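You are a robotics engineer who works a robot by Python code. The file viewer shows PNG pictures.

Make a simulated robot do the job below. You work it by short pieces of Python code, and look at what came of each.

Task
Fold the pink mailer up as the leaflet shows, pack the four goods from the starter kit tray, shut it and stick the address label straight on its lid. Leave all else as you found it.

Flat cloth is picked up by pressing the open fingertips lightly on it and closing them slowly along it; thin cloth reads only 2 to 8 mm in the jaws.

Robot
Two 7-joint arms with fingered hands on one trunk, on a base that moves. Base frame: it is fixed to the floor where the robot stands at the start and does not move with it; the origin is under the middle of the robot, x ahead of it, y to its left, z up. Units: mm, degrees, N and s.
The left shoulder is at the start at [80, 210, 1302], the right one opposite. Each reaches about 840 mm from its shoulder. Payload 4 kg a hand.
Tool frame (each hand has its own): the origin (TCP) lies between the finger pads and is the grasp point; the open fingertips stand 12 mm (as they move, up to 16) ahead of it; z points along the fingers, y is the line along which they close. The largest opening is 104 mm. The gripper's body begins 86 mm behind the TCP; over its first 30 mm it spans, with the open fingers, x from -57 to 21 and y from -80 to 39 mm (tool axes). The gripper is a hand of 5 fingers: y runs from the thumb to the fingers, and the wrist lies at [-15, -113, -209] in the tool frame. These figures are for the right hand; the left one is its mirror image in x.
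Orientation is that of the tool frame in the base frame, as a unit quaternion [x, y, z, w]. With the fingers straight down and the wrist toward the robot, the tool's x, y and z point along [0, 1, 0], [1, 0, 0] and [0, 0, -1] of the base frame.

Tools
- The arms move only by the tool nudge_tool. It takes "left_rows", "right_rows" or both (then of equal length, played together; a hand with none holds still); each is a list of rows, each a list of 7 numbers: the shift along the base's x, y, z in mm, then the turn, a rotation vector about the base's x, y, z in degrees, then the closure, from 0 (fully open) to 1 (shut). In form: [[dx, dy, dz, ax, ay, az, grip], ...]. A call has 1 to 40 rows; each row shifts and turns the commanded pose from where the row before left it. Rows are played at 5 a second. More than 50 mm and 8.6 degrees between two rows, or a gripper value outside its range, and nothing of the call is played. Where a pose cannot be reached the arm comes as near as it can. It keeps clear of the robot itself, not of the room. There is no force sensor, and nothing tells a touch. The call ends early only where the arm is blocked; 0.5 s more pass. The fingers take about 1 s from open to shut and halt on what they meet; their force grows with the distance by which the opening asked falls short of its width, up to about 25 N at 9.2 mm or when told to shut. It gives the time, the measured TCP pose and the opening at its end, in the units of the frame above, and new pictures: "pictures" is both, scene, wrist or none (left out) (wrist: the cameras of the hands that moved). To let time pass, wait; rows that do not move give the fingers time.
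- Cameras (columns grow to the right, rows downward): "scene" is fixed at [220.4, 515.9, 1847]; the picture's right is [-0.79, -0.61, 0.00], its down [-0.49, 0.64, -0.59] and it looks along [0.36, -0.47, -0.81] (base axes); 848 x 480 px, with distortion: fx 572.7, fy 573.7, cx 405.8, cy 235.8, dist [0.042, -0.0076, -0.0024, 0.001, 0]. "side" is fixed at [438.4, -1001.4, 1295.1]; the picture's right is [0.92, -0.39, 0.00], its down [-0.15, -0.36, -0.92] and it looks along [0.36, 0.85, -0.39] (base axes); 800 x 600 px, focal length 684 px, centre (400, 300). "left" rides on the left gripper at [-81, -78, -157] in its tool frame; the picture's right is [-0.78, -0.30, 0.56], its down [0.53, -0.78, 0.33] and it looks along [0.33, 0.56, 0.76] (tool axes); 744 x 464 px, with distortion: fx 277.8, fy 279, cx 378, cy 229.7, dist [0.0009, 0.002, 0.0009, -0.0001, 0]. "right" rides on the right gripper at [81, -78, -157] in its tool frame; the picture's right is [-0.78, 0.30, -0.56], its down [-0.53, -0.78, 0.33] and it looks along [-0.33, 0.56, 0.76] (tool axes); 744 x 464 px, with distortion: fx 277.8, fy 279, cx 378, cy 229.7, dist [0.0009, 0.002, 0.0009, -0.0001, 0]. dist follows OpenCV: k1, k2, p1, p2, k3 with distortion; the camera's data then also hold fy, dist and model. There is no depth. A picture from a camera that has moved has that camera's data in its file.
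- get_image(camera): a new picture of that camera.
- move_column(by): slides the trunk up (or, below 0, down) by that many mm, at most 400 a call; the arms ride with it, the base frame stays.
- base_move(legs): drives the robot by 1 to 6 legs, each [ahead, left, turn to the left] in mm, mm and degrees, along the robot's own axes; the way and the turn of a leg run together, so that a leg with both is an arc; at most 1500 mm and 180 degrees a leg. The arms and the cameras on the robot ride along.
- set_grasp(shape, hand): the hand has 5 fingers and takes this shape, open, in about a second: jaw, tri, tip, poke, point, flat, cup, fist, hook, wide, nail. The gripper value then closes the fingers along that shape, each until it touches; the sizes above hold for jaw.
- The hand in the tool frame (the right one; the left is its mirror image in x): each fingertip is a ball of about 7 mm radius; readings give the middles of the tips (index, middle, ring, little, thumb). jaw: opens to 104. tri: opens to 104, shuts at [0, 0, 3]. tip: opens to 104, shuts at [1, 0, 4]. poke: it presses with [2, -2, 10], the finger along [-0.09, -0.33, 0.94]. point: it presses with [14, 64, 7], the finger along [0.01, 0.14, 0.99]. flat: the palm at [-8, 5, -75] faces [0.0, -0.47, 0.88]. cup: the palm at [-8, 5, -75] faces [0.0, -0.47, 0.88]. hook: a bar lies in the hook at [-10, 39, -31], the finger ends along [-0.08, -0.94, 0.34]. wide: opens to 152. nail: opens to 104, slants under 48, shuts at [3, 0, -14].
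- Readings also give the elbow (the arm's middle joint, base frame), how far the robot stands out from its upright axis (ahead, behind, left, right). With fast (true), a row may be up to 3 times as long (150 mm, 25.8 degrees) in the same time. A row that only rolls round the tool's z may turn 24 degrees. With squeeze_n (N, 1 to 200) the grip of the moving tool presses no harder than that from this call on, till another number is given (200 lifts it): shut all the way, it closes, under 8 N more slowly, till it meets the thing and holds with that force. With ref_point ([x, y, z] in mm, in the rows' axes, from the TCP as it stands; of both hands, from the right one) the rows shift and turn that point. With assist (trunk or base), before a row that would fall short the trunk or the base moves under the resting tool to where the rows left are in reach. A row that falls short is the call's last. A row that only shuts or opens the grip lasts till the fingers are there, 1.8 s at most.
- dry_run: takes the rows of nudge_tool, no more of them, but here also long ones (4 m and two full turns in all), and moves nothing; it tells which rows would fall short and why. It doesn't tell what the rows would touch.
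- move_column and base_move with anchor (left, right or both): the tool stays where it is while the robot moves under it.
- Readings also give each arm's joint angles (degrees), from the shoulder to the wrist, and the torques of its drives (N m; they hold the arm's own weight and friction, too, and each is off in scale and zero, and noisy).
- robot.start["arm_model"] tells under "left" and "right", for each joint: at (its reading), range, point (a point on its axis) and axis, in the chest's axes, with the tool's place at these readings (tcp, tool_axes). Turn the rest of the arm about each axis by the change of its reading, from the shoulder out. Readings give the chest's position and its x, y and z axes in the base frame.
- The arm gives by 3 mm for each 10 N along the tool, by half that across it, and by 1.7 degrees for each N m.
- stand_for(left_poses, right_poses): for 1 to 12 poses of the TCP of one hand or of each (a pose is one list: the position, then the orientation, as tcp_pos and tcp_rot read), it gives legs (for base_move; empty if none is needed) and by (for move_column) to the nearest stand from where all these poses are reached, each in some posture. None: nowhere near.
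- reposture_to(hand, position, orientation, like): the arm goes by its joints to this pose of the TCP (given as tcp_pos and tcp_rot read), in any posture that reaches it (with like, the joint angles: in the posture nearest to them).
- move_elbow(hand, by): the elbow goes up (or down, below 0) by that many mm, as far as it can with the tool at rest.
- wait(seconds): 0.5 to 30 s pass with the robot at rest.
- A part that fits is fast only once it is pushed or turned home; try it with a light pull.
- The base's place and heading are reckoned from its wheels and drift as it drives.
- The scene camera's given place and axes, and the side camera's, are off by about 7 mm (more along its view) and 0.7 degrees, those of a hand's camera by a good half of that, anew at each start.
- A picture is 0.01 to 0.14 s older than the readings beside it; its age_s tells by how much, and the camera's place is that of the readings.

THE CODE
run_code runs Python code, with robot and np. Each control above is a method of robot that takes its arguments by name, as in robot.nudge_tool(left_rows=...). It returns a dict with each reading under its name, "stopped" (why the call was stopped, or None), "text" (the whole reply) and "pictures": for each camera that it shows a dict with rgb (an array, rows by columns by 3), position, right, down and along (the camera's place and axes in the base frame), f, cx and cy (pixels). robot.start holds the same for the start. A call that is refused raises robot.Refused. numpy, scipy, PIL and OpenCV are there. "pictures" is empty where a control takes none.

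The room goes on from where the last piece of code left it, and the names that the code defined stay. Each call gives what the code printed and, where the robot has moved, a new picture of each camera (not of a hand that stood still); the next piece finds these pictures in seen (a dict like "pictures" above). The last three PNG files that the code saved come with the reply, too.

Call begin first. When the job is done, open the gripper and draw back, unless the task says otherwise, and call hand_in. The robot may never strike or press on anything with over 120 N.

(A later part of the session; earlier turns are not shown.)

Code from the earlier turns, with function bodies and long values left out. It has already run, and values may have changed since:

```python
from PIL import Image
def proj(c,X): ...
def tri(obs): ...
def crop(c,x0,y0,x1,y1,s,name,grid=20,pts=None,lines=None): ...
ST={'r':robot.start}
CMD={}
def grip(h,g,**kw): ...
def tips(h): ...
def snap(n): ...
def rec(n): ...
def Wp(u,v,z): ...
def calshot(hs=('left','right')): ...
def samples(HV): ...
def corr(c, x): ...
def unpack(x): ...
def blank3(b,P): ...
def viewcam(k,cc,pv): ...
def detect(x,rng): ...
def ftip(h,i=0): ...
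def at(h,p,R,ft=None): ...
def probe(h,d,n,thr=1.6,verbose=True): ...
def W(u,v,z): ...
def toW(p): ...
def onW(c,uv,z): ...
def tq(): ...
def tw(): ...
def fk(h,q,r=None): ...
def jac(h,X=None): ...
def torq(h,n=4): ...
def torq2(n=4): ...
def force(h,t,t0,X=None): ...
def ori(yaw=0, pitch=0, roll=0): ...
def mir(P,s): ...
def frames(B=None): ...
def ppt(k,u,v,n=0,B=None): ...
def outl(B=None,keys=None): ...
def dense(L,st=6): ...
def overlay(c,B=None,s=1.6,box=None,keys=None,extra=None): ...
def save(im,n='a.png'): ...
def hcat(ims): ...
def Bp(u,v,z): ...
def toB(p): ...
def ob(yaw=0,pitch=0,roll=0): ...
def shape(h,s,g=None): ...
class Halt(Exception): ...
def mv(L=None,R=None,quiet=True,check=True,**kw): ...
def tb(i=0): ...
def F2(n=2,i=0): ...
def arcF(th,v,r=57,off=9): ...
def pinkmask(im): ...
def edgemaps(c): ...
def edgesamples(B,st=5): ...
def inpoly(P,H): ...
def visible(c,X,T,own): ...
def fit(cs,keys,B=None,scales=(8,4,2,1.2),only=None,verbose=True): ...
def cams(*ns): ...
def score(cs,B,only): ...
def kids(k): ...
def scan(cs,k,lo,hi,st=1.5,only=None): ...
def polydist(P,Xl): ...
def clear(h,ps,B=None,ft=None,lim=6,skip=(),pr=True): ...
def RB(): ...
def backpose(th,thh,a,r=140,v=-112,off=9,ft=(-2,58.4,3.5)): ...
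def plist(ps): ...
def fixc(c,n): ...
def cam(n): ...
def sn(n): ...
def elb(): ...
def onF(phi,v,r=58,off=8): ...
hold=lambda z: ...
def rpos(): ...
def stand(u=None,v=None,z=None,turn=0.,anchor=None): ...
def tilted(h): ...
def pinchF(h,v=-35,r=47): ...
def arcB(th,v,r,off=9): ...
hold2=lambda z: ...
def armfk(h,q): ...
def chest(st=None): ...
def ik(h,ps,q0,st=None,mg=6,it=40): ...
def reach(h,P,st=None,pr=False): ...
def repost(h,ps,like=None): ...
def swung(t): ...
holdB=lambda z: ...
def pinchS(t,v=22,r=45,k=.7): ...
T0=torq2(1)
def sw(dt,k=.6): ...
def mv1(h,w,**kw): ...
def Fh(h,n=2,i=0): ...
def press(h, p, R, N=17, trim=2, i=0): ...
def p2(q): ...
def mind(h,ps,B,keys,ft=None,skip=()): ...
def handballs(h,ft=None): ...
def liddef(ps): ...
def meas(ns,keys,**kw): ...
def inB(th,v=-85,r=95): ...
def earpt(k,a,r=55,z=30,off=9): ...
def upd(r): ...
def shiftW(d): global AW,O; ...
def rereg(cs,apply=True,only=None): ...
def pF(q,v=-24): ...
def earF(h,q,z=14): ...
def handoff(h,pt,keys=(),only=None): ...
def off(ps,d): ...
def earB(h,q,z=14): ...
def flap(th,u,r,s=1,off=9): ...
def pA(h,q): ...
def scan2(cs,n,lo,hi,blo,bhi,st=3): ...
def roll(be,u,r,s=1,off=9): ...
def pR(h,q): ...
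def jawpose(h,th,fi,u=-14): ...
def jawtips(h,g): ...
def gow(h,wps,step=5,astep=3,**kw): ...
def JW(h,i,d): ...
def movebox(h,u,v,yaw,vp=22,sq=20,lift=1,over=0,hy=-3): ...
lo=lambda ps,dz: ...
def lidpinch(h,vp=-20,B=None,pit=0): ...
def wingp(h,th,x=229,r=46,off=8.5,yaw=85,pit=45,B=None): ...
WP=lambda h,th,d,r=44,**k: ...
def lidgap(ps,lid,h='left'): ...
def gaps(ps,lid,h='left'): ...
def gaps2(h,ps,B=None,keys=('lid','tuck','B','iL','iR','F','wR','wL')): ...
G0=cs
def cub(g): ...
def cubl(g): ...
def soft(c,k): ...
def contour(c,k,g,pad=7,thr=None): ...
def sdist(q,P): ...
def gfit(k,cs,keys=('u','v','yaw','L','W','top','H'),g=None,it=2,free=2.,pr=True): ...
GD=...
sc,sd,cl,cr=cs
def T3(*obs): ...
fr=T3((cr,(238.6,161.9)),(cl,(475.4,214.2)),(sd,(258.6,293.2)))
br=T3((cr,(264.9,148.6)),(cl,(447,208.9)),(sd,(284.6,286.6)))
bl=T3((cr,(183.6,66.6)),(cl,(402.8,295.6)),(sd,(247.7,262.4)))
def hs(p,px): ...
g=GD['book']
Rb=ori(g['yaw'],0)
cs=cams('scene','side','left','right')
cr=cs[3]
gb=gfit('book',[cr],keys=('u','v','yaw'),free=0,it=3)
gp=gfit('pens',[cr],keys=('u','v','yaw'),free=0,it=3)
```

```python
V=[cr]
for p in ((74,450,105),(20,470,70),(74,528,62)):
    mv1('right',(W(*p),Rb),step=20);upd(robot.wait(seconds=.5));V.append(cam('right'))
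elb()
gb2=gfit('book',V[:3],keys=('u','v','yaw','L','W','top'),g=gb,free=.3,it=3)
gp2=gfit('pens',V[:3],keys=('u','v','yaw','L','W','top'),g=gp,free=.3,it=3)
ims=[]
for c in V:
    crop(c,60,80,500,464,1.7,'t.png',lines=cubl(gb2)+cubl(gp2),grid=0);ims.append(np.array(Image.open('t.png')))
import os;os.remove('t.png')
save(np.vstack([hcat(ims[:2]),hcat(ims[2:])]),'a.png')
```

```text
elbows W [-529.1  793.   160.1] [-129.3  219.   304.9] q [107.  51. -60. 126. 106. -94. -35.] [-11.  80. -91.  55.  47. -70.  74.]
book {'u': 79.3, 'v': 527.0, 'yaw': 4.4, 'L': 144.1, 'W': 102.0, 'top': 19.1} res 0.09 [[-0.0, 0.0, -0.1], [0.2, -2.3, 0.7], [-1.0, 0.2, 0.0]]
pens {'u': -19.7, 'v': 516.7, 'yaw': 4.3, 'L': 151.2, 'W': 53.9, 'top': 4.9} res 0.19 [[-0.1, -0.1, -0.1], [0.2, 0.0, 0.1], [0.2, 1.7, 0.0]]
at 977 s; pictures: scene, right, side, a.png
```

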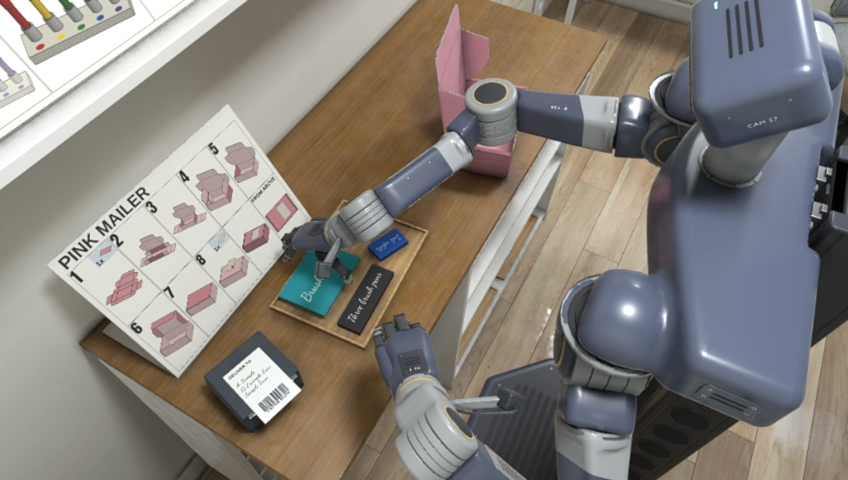

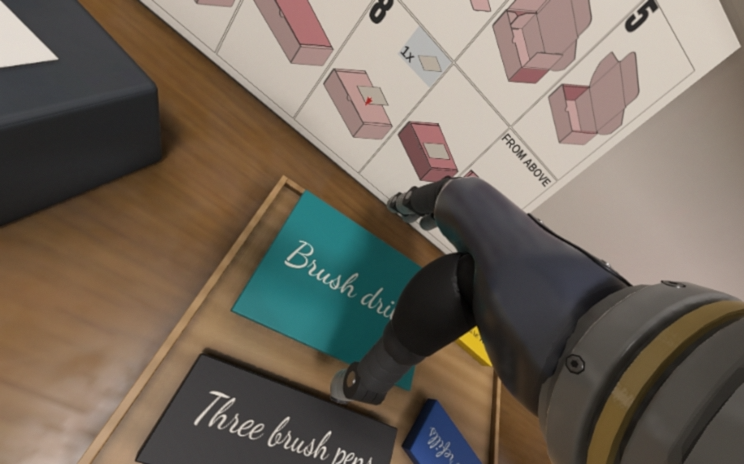

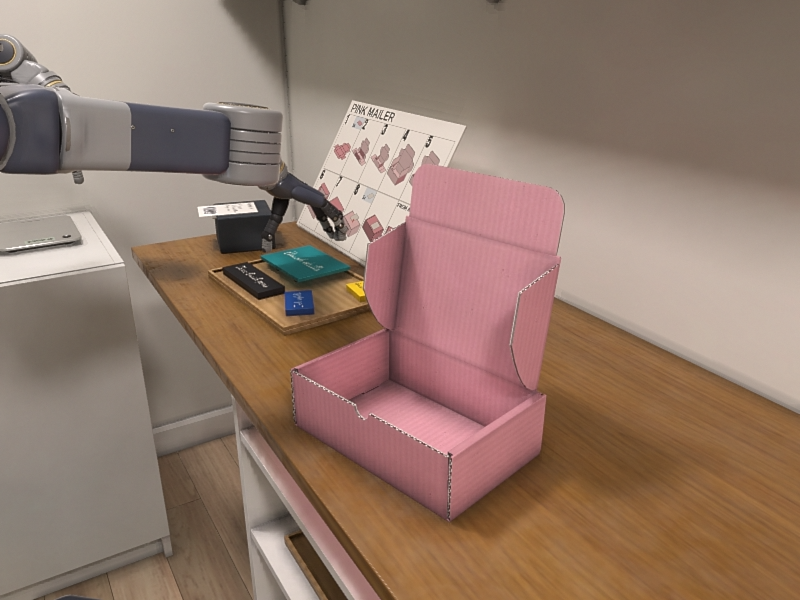

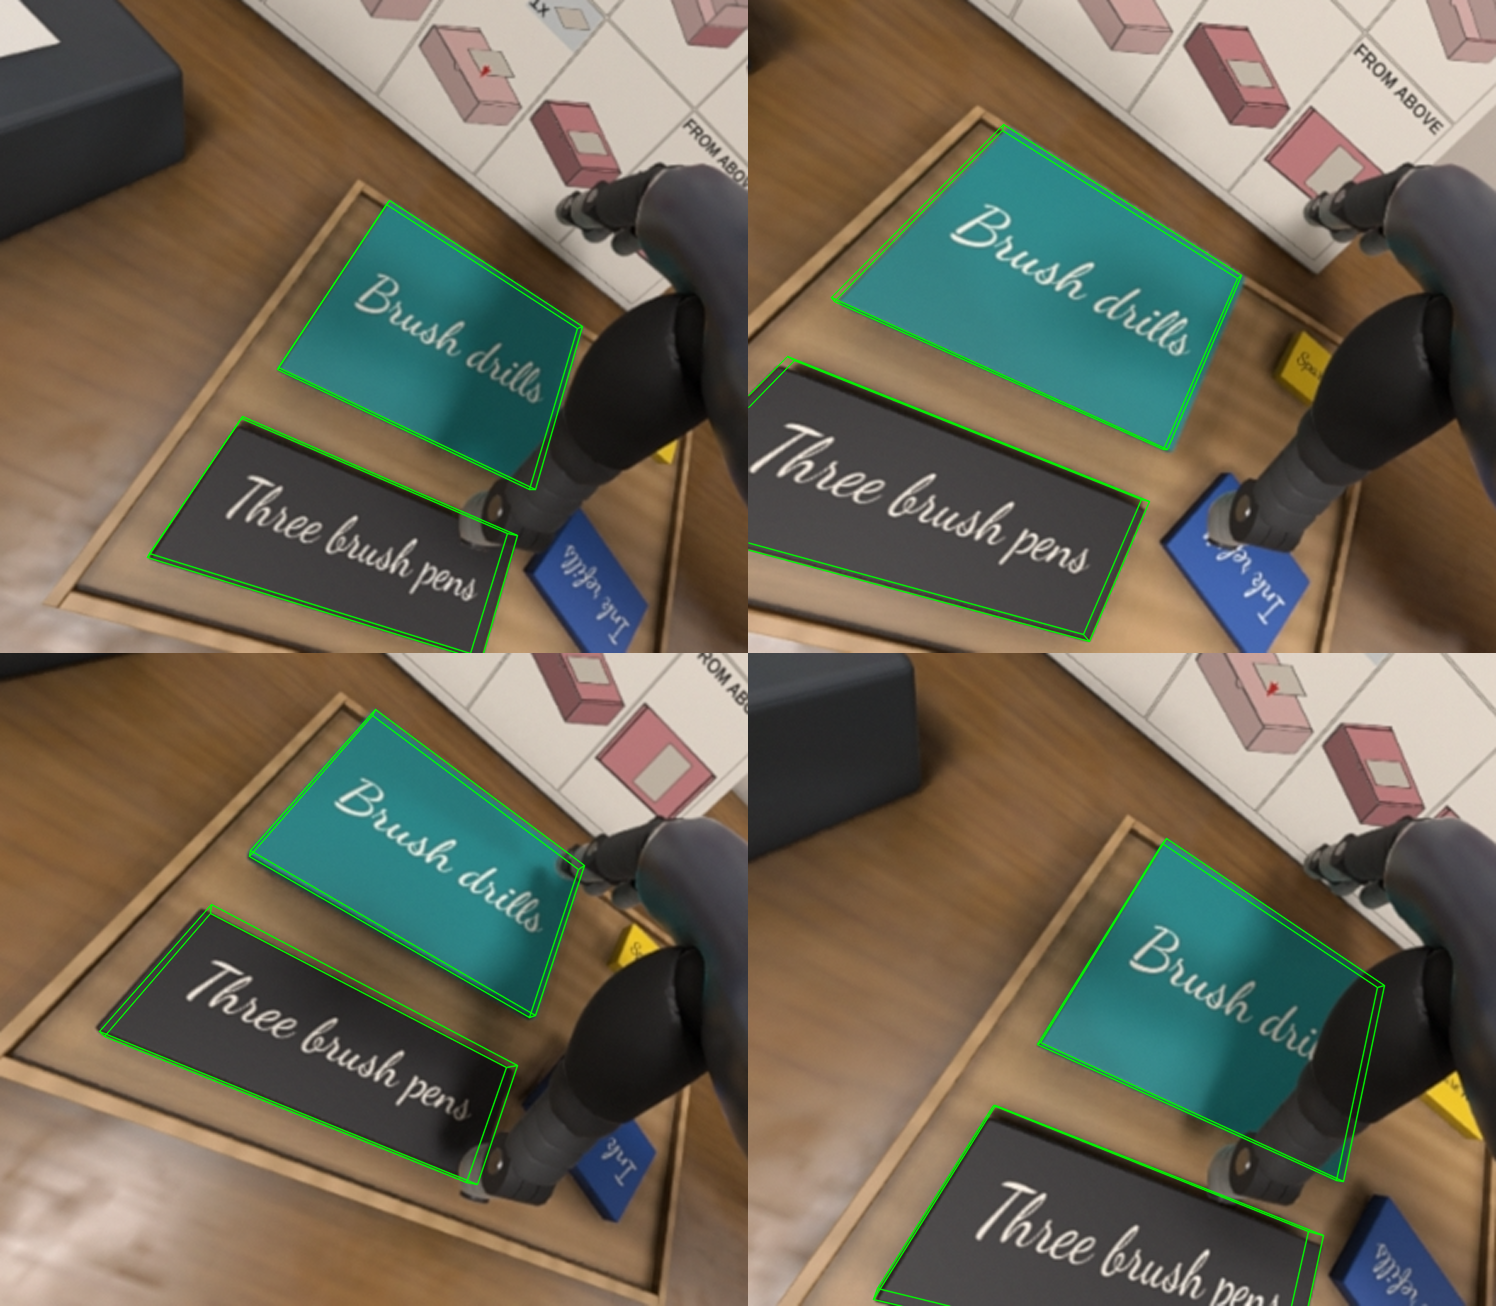

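```python
cs=cams('scene','side','left','right')
gf=gfit('book',G0[:2],free=.5,it=3)
for t in (20,25,30,35): gfit('book',G0[:1],keys=('u','v','yaw','L','W'),g={**gf,'top':t},free=0)
for t in (20,30): gfit('book',G0[1:2],keys=('u','v','yaw','L','W','H'),g={**gf,'top':t},free=0)
tp=tips('right');print(toW(tp).round(1))
crop(cs[1],215,185,375,305,7,'a.png',pts=tp,lines=cubl(gf))
crop(cs[0],260,200,400,330,7,'b.png',pts=tp,lines=cubl(gf))
```

```text
book {'u': 73.6, 'v': 526.1, 'yaw': 4.1, 'L': 142.2, 'W': 99.8, 'top': 25.1, 'H': 7.0} res 0.09 [[0.0, -0.0, 0.0], [-0.0, 0.0, -0.0]]
book {'u': 76.0, 'v': 523.7, 'yaw': 4.2, 'L': 143.0, 'W': 100.5} res 0.08 
book {'u': 73.7, 'v': 526.0, 'yaw': 4.2, 'L': 142.3, 'W': 99.9} res 0.07 
book {'u': 71.4, 'v': 528.3, 'yaw': 4.2, 'L': 141.5, 'W': 99.4} res 0.07 
book {'u': 69.1, 'v': 530.6, 'yaw': 4.2, 'L': 140.7, 'W': 98.8} res 0.07 
book {'u': 79.7, 'v': 540.3, 'yaw': 3.8, 'L': 141.6, 'W': 100.0, 'H': 8.0} res 0.10 
book {'u': 68.5, 'v': 514.5, 'yaw': 3.8, 'L': 138.1, 'W': 97.5, 'H': 7.9} res 0.09 
[[139.8 537.3  62.8]
 [142.1 521.6  63.2]
 [143.5 504.9  67. ]
 [141.  488.7  85.8]
 [  5.6 522.8  65.8]]
at 979 s; pictures: a.png, b.png
```

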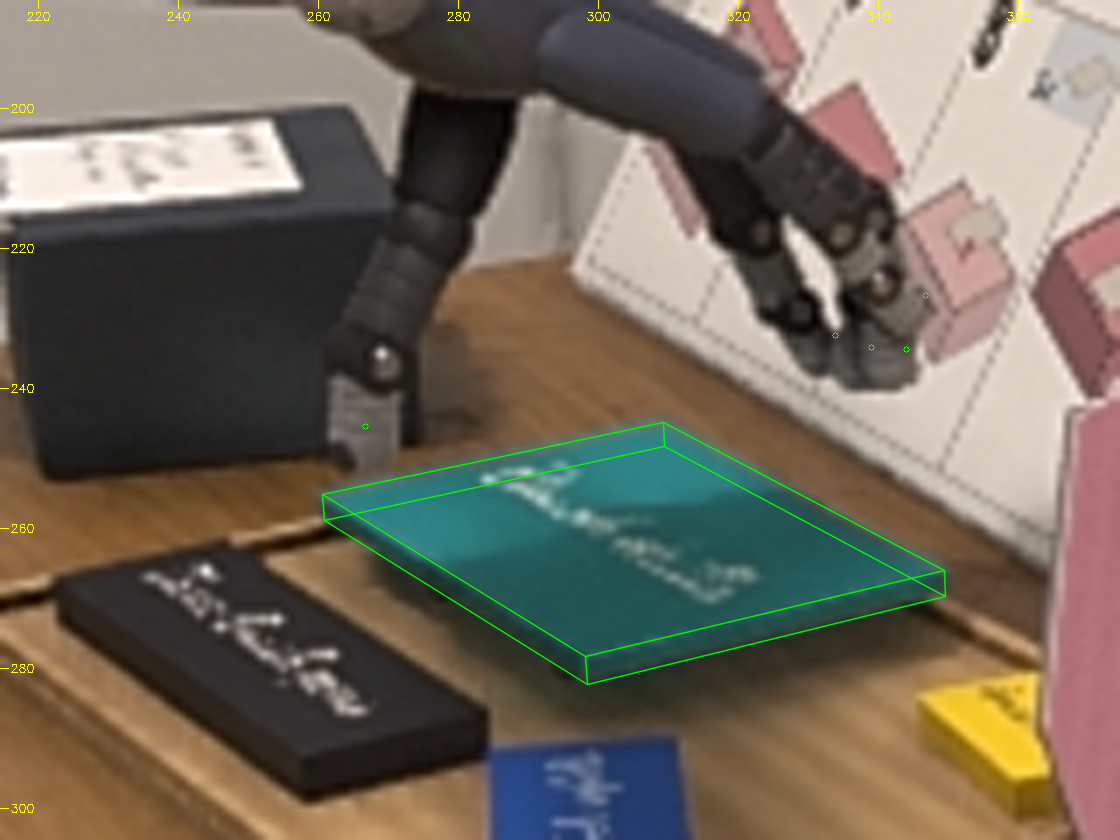

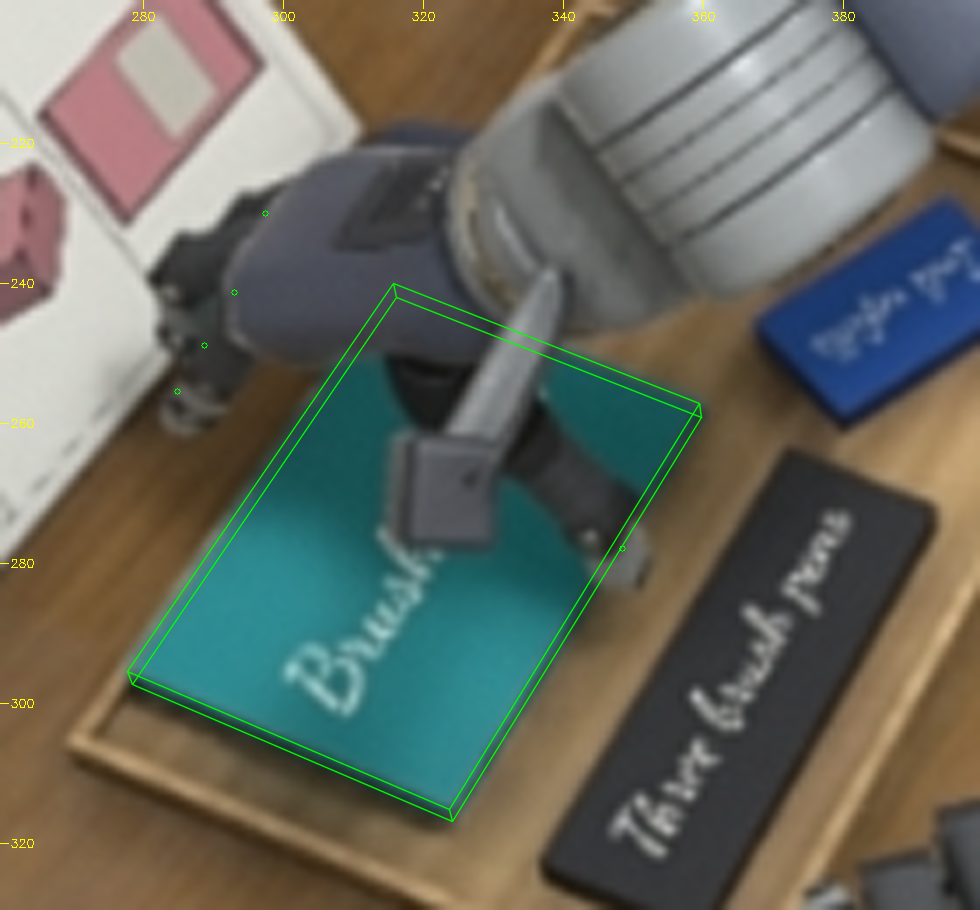

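```python
GD['book']=dict(u=75,v=526.5,yaw=4.3,L=142,W=100,top=25,H=5.5)
grip('right',.24)
T0['right']=torq('right',2)
mv1('right',[(W(76,527,45),Rb),(W(76,527,24),Rb)],step=6)
print(toW(tips('right')).round(1),Fh('right',2,1))
cs=cams('scene','side','left','right')
crop(cs[1],225,215,375,305,8,'a.png',pts=tips('right'))
crop(cs[3],200,150,480,440,3.2,'b.png',lines=cubl(GD['book']))
```

```text
right width 113.0 [[6.4, 61.8, 1.6], [-11.4, 64.2, 1.1], [-27.3, 64.7, -3.0], [-42.9, 62.4, -23.2], [0.5, -65.4, -2.8]]
[[136.8 538.   23.9]
 [139.9 521.   23.7]
 [141.5 505.2  27.8]
 [140.3 489.5  48.1]
 [  9.8 523.6  27.2]] [ 0.1 -0.1 -0.1]
at 986 s; pictures: scene, right, side, a.png, b.png
```

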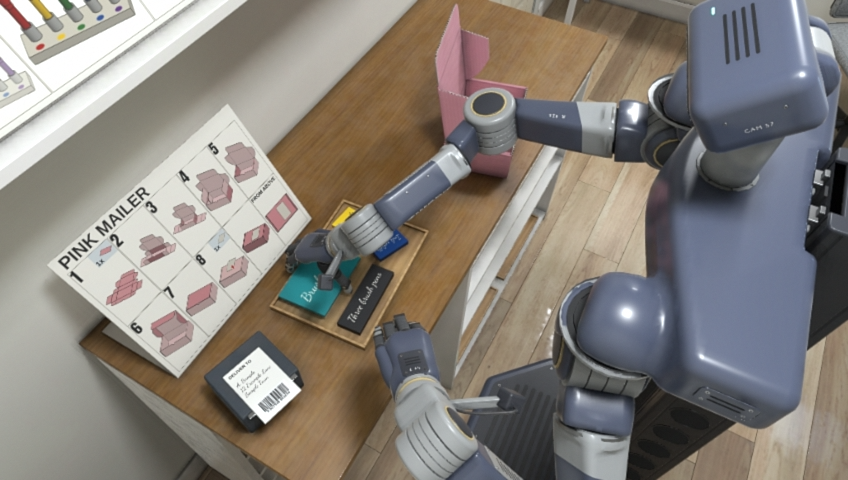

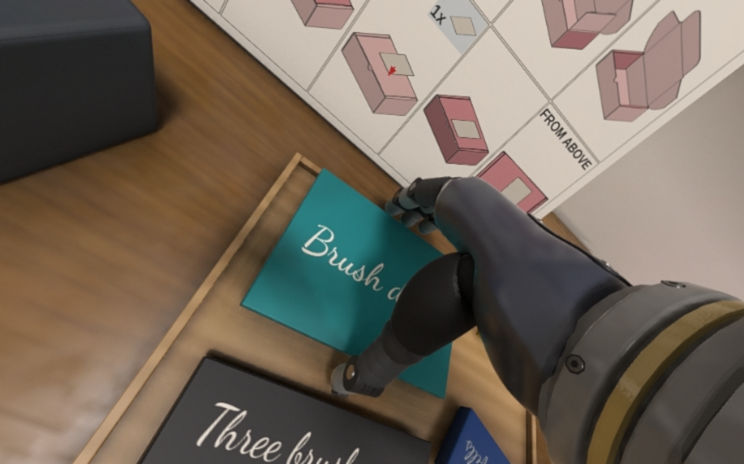

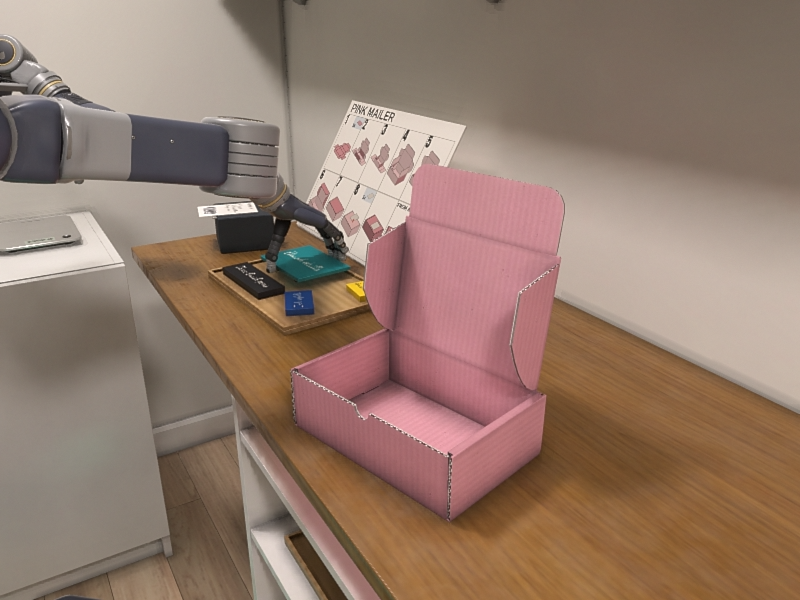

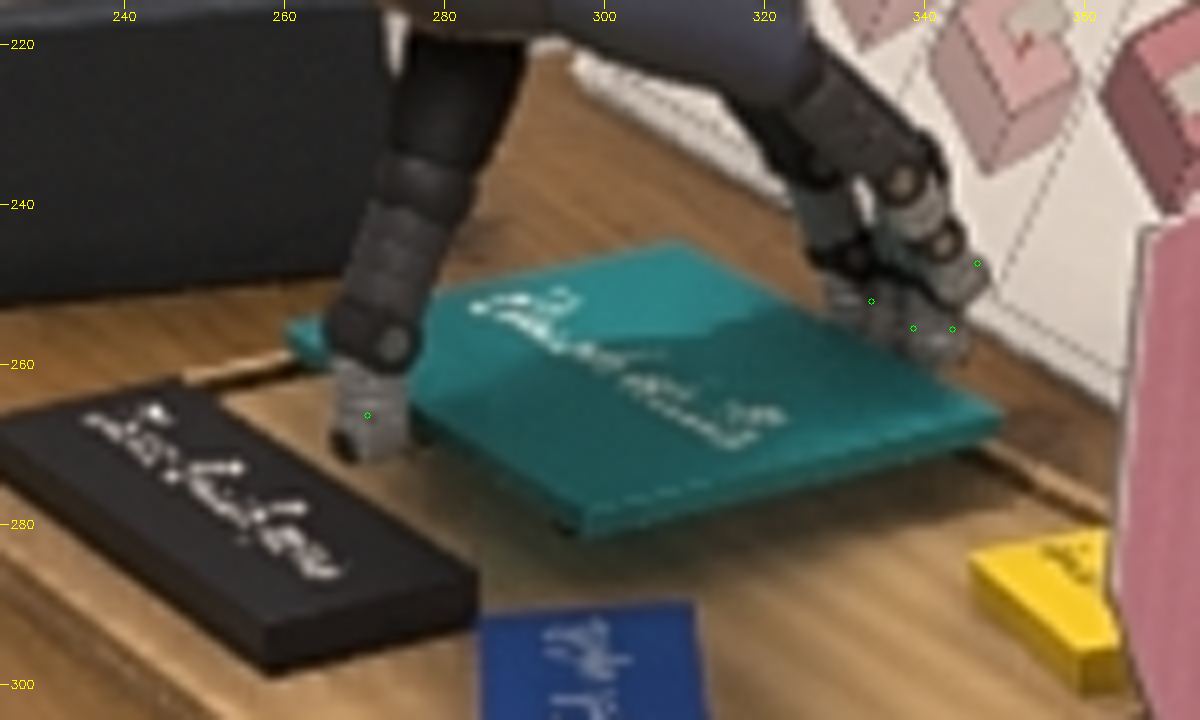

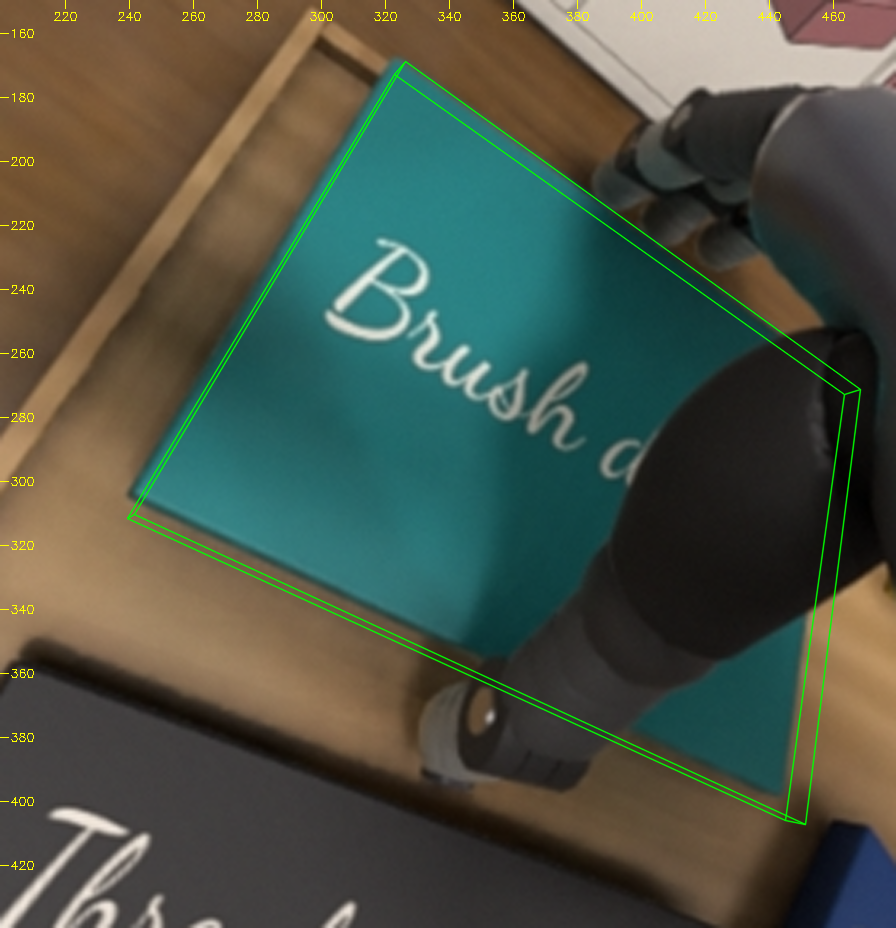

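```python
gb=gfit('book',[cs[3]],keys=('u','v','yaw','top'),free=0,it=3)
mv1('right',(W(77,528,18.5),Rb),step=3)
print(toW(tips('right')).round(1),Fh('right',2,1))
grip('right',.6,squeeze_n=12)
upd(robot.wait(seconds=.5))
print(toW(tips('right')).round(1),Fh('right',2,1),ST['r']['right_width'])
cs=cams('scene','side','left','right')
crop(cs[1],225,215,375,305,8,'a.png')
crop(cs[3],200,150,480,440,3.2,'b.png',lines=cubl(gb))
```

```text
book {'u': 78.9, 'v': 528.4, 'yaw': 4.5, 'top': 19.8} res 0.17 
[[140.7 539.5  19.7]
 [142.4 521.9  18.2]
 [144.  506.1  22.4]
 [142.9 490.5  42.6]
 [ 12.3 524.3  21.9]] [-0.1 -0.1 -0.2]
right width 103.2 [[5.6, 61.4, 1.4], [-10.6, 61.7, 3.4], [-27.3, 58.0, 0.5], [-42.9, 55.1, -18.8], [-0.4, -63.1, -0.3]]
[[139.5 538.1  21.3]
 [141.  522.   19.3]
 [138.5 505.   22.2]
 [136.5 489.3  41.5]
 [ 17.2 523.6  20.8]] [-0.3 -0.  -3.9] 106.5
at 993 s; pictures: scene, right, side, a.png, b.png
```

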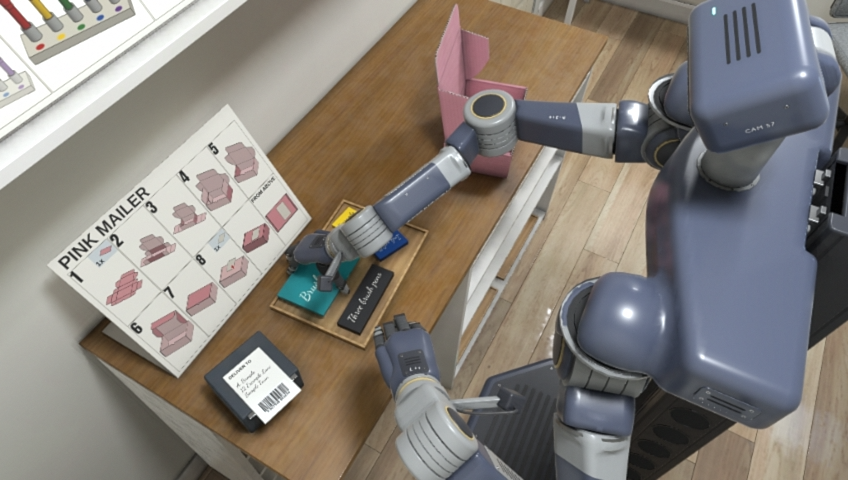

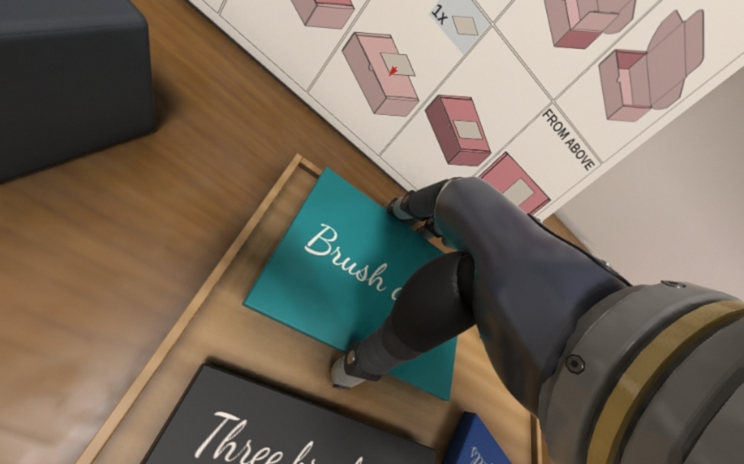

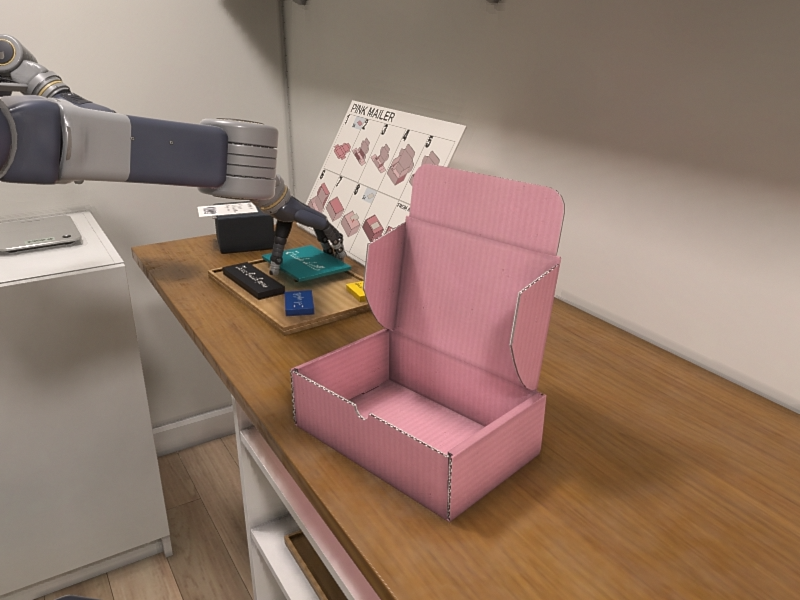

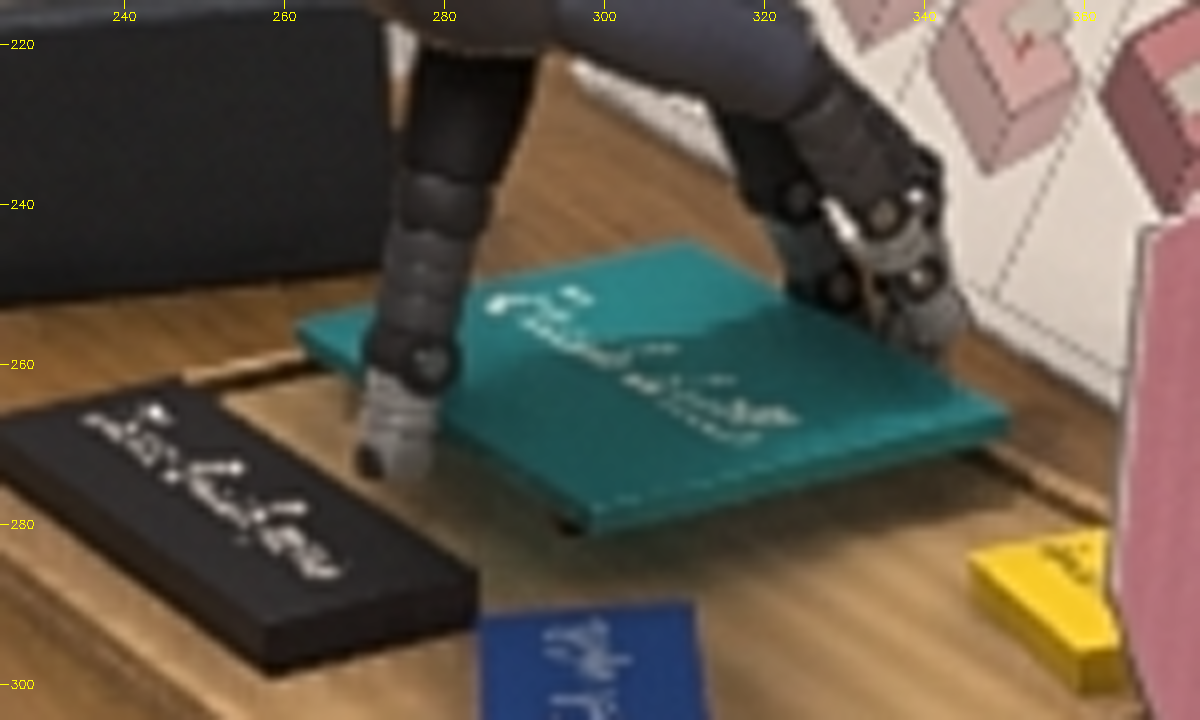

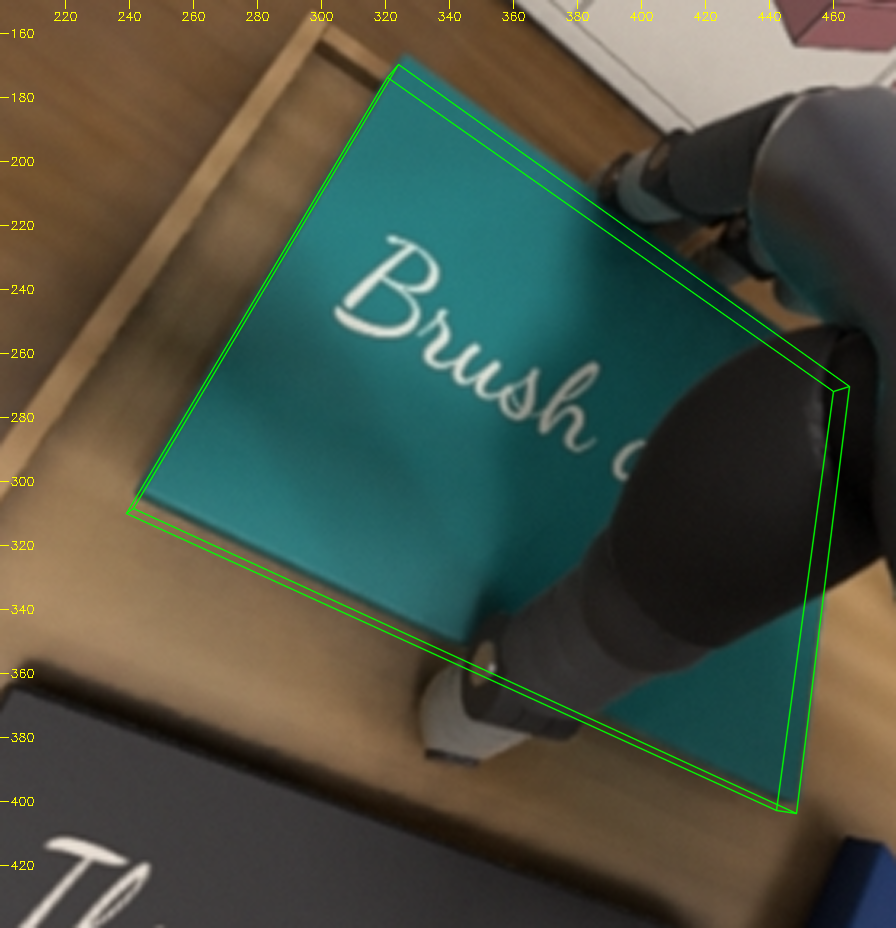

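```python
mv1('right',(CMD['right'][0]+[0,0,14],None),step=4)
upd(robot.wait(seconds=.7))
print(toW(tips('right')).round(1),Fh('right',2,1),ST['r']['right_width'],ST['r']['right_fingertips'])
cs=cams('scene','side','left','right')
gb=gfit('book',[cs[3]],keys=('u','v','yaw','top'),g={**gb,'top':33},free=0,it=3)
crop(cs[1],225,205,375,305,8,'a.png')
crop(cs[3],200,150,480,440,3.2,'b.png',lines=cubl(gb))
```

```text
[[130.  538.9  31.7]
 [138.3 523.   32.2]
 [135.7 506.2  35.3]
 [132.1 489.8  52.2]
 [ 29.2 525.1  30.4]] [ 0.6 -0.4 -4.7] 98.1 [[6.0, 51.5, 4.6], [-10.5, 58.6, 4.2], [-27.0, 54.8, 1.1], [-43.1, 50.2, -15.9], [-0.2, -50.0, 4.7]]
book {'u': 96.6, 'v': 528.2, 'yaw': 3.8, 'top': 9.5} res 0.45
at 998 s; pictures: scene, right, side, a.png, b.png
```

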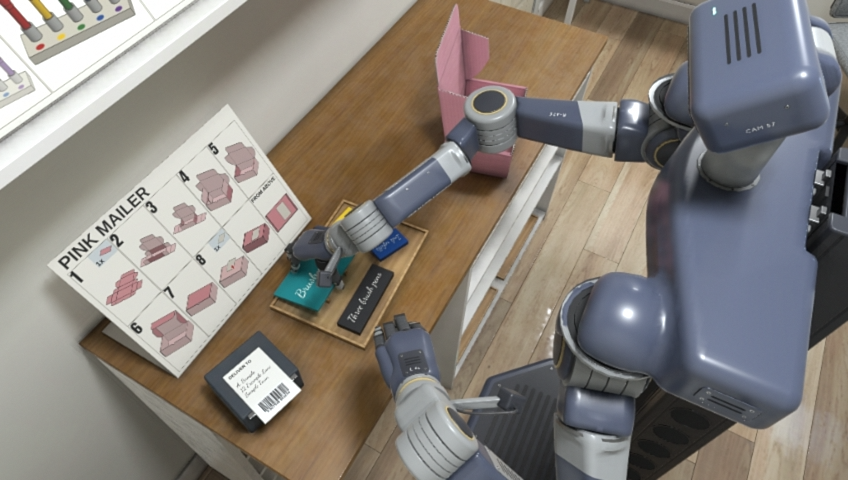

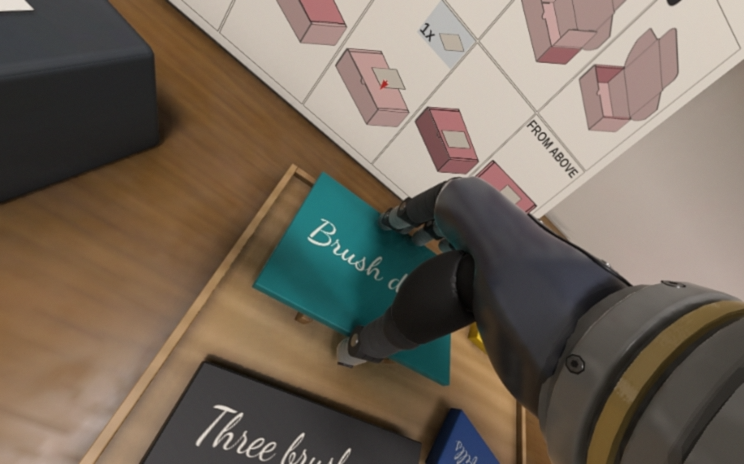

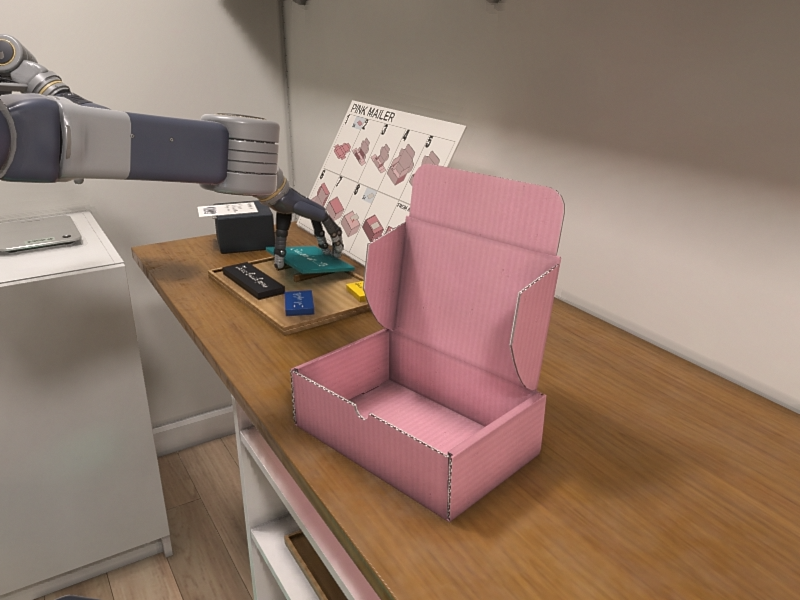

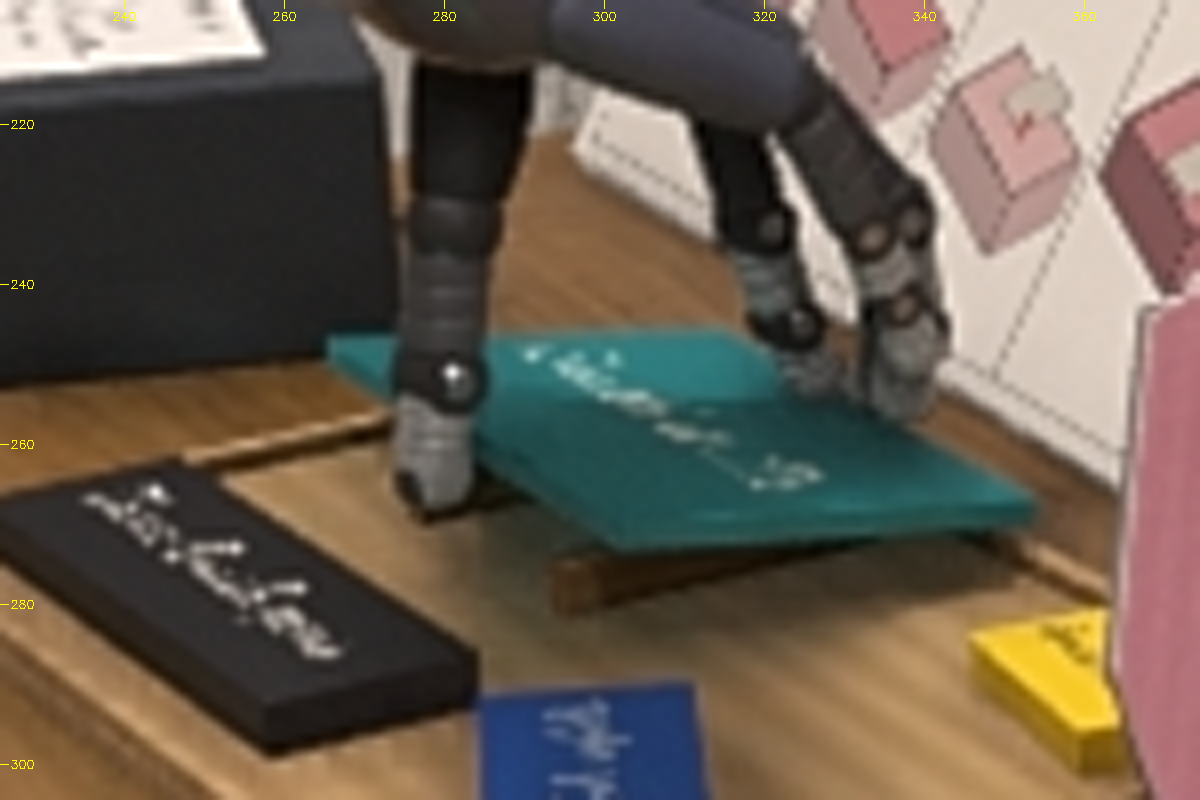

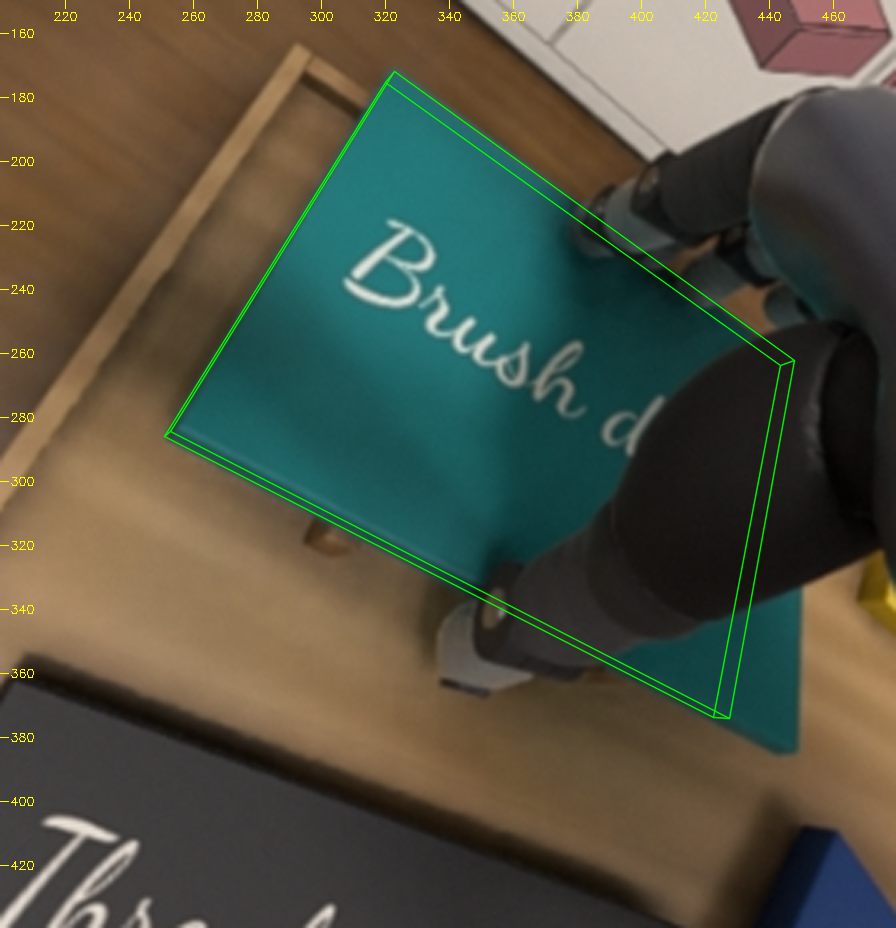

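```python
ft=np.array([6,55,4.5]);p=CMD['right'][0]+CMD['right'][1]@ft
mv1('right',at('right',p+[0,0,1.5],ori(4.3,7),ft),step=3,astep=1.5)
print(Fh('right',2,1))
gow('right',[((CMD['right'][0]+[0,0,3],CMD['right'][1]),.36),((CMD['right'][0]+[0,0,5],CMD['right'][1]),.2)],step=1.5)
mv1('right',(W(84,528,60),Rb),step=8)
upd(robot.wait(seconds=.5))
cs=cams('scene','side','left','right')
gb=gfit('book',[cs[3]],keys=('u','v','yaw','top'),g={**gb,'u':88,'top':20},free=0,it=3)
crop(cs[1],225,205,375,305,8,'a.png')
crop(cs[3],200,150,480,440,3.2,'b.png',lines=cubl(gb))
```

```text
[ 2.2 -0.7 -4.5]
book {'u': 91.4, 'v': 528.9, 'yaw': 4.0, 'top': 22.8} res 0.17
at 1006 s; pictures: scene, right, side, a.png, b.png
```

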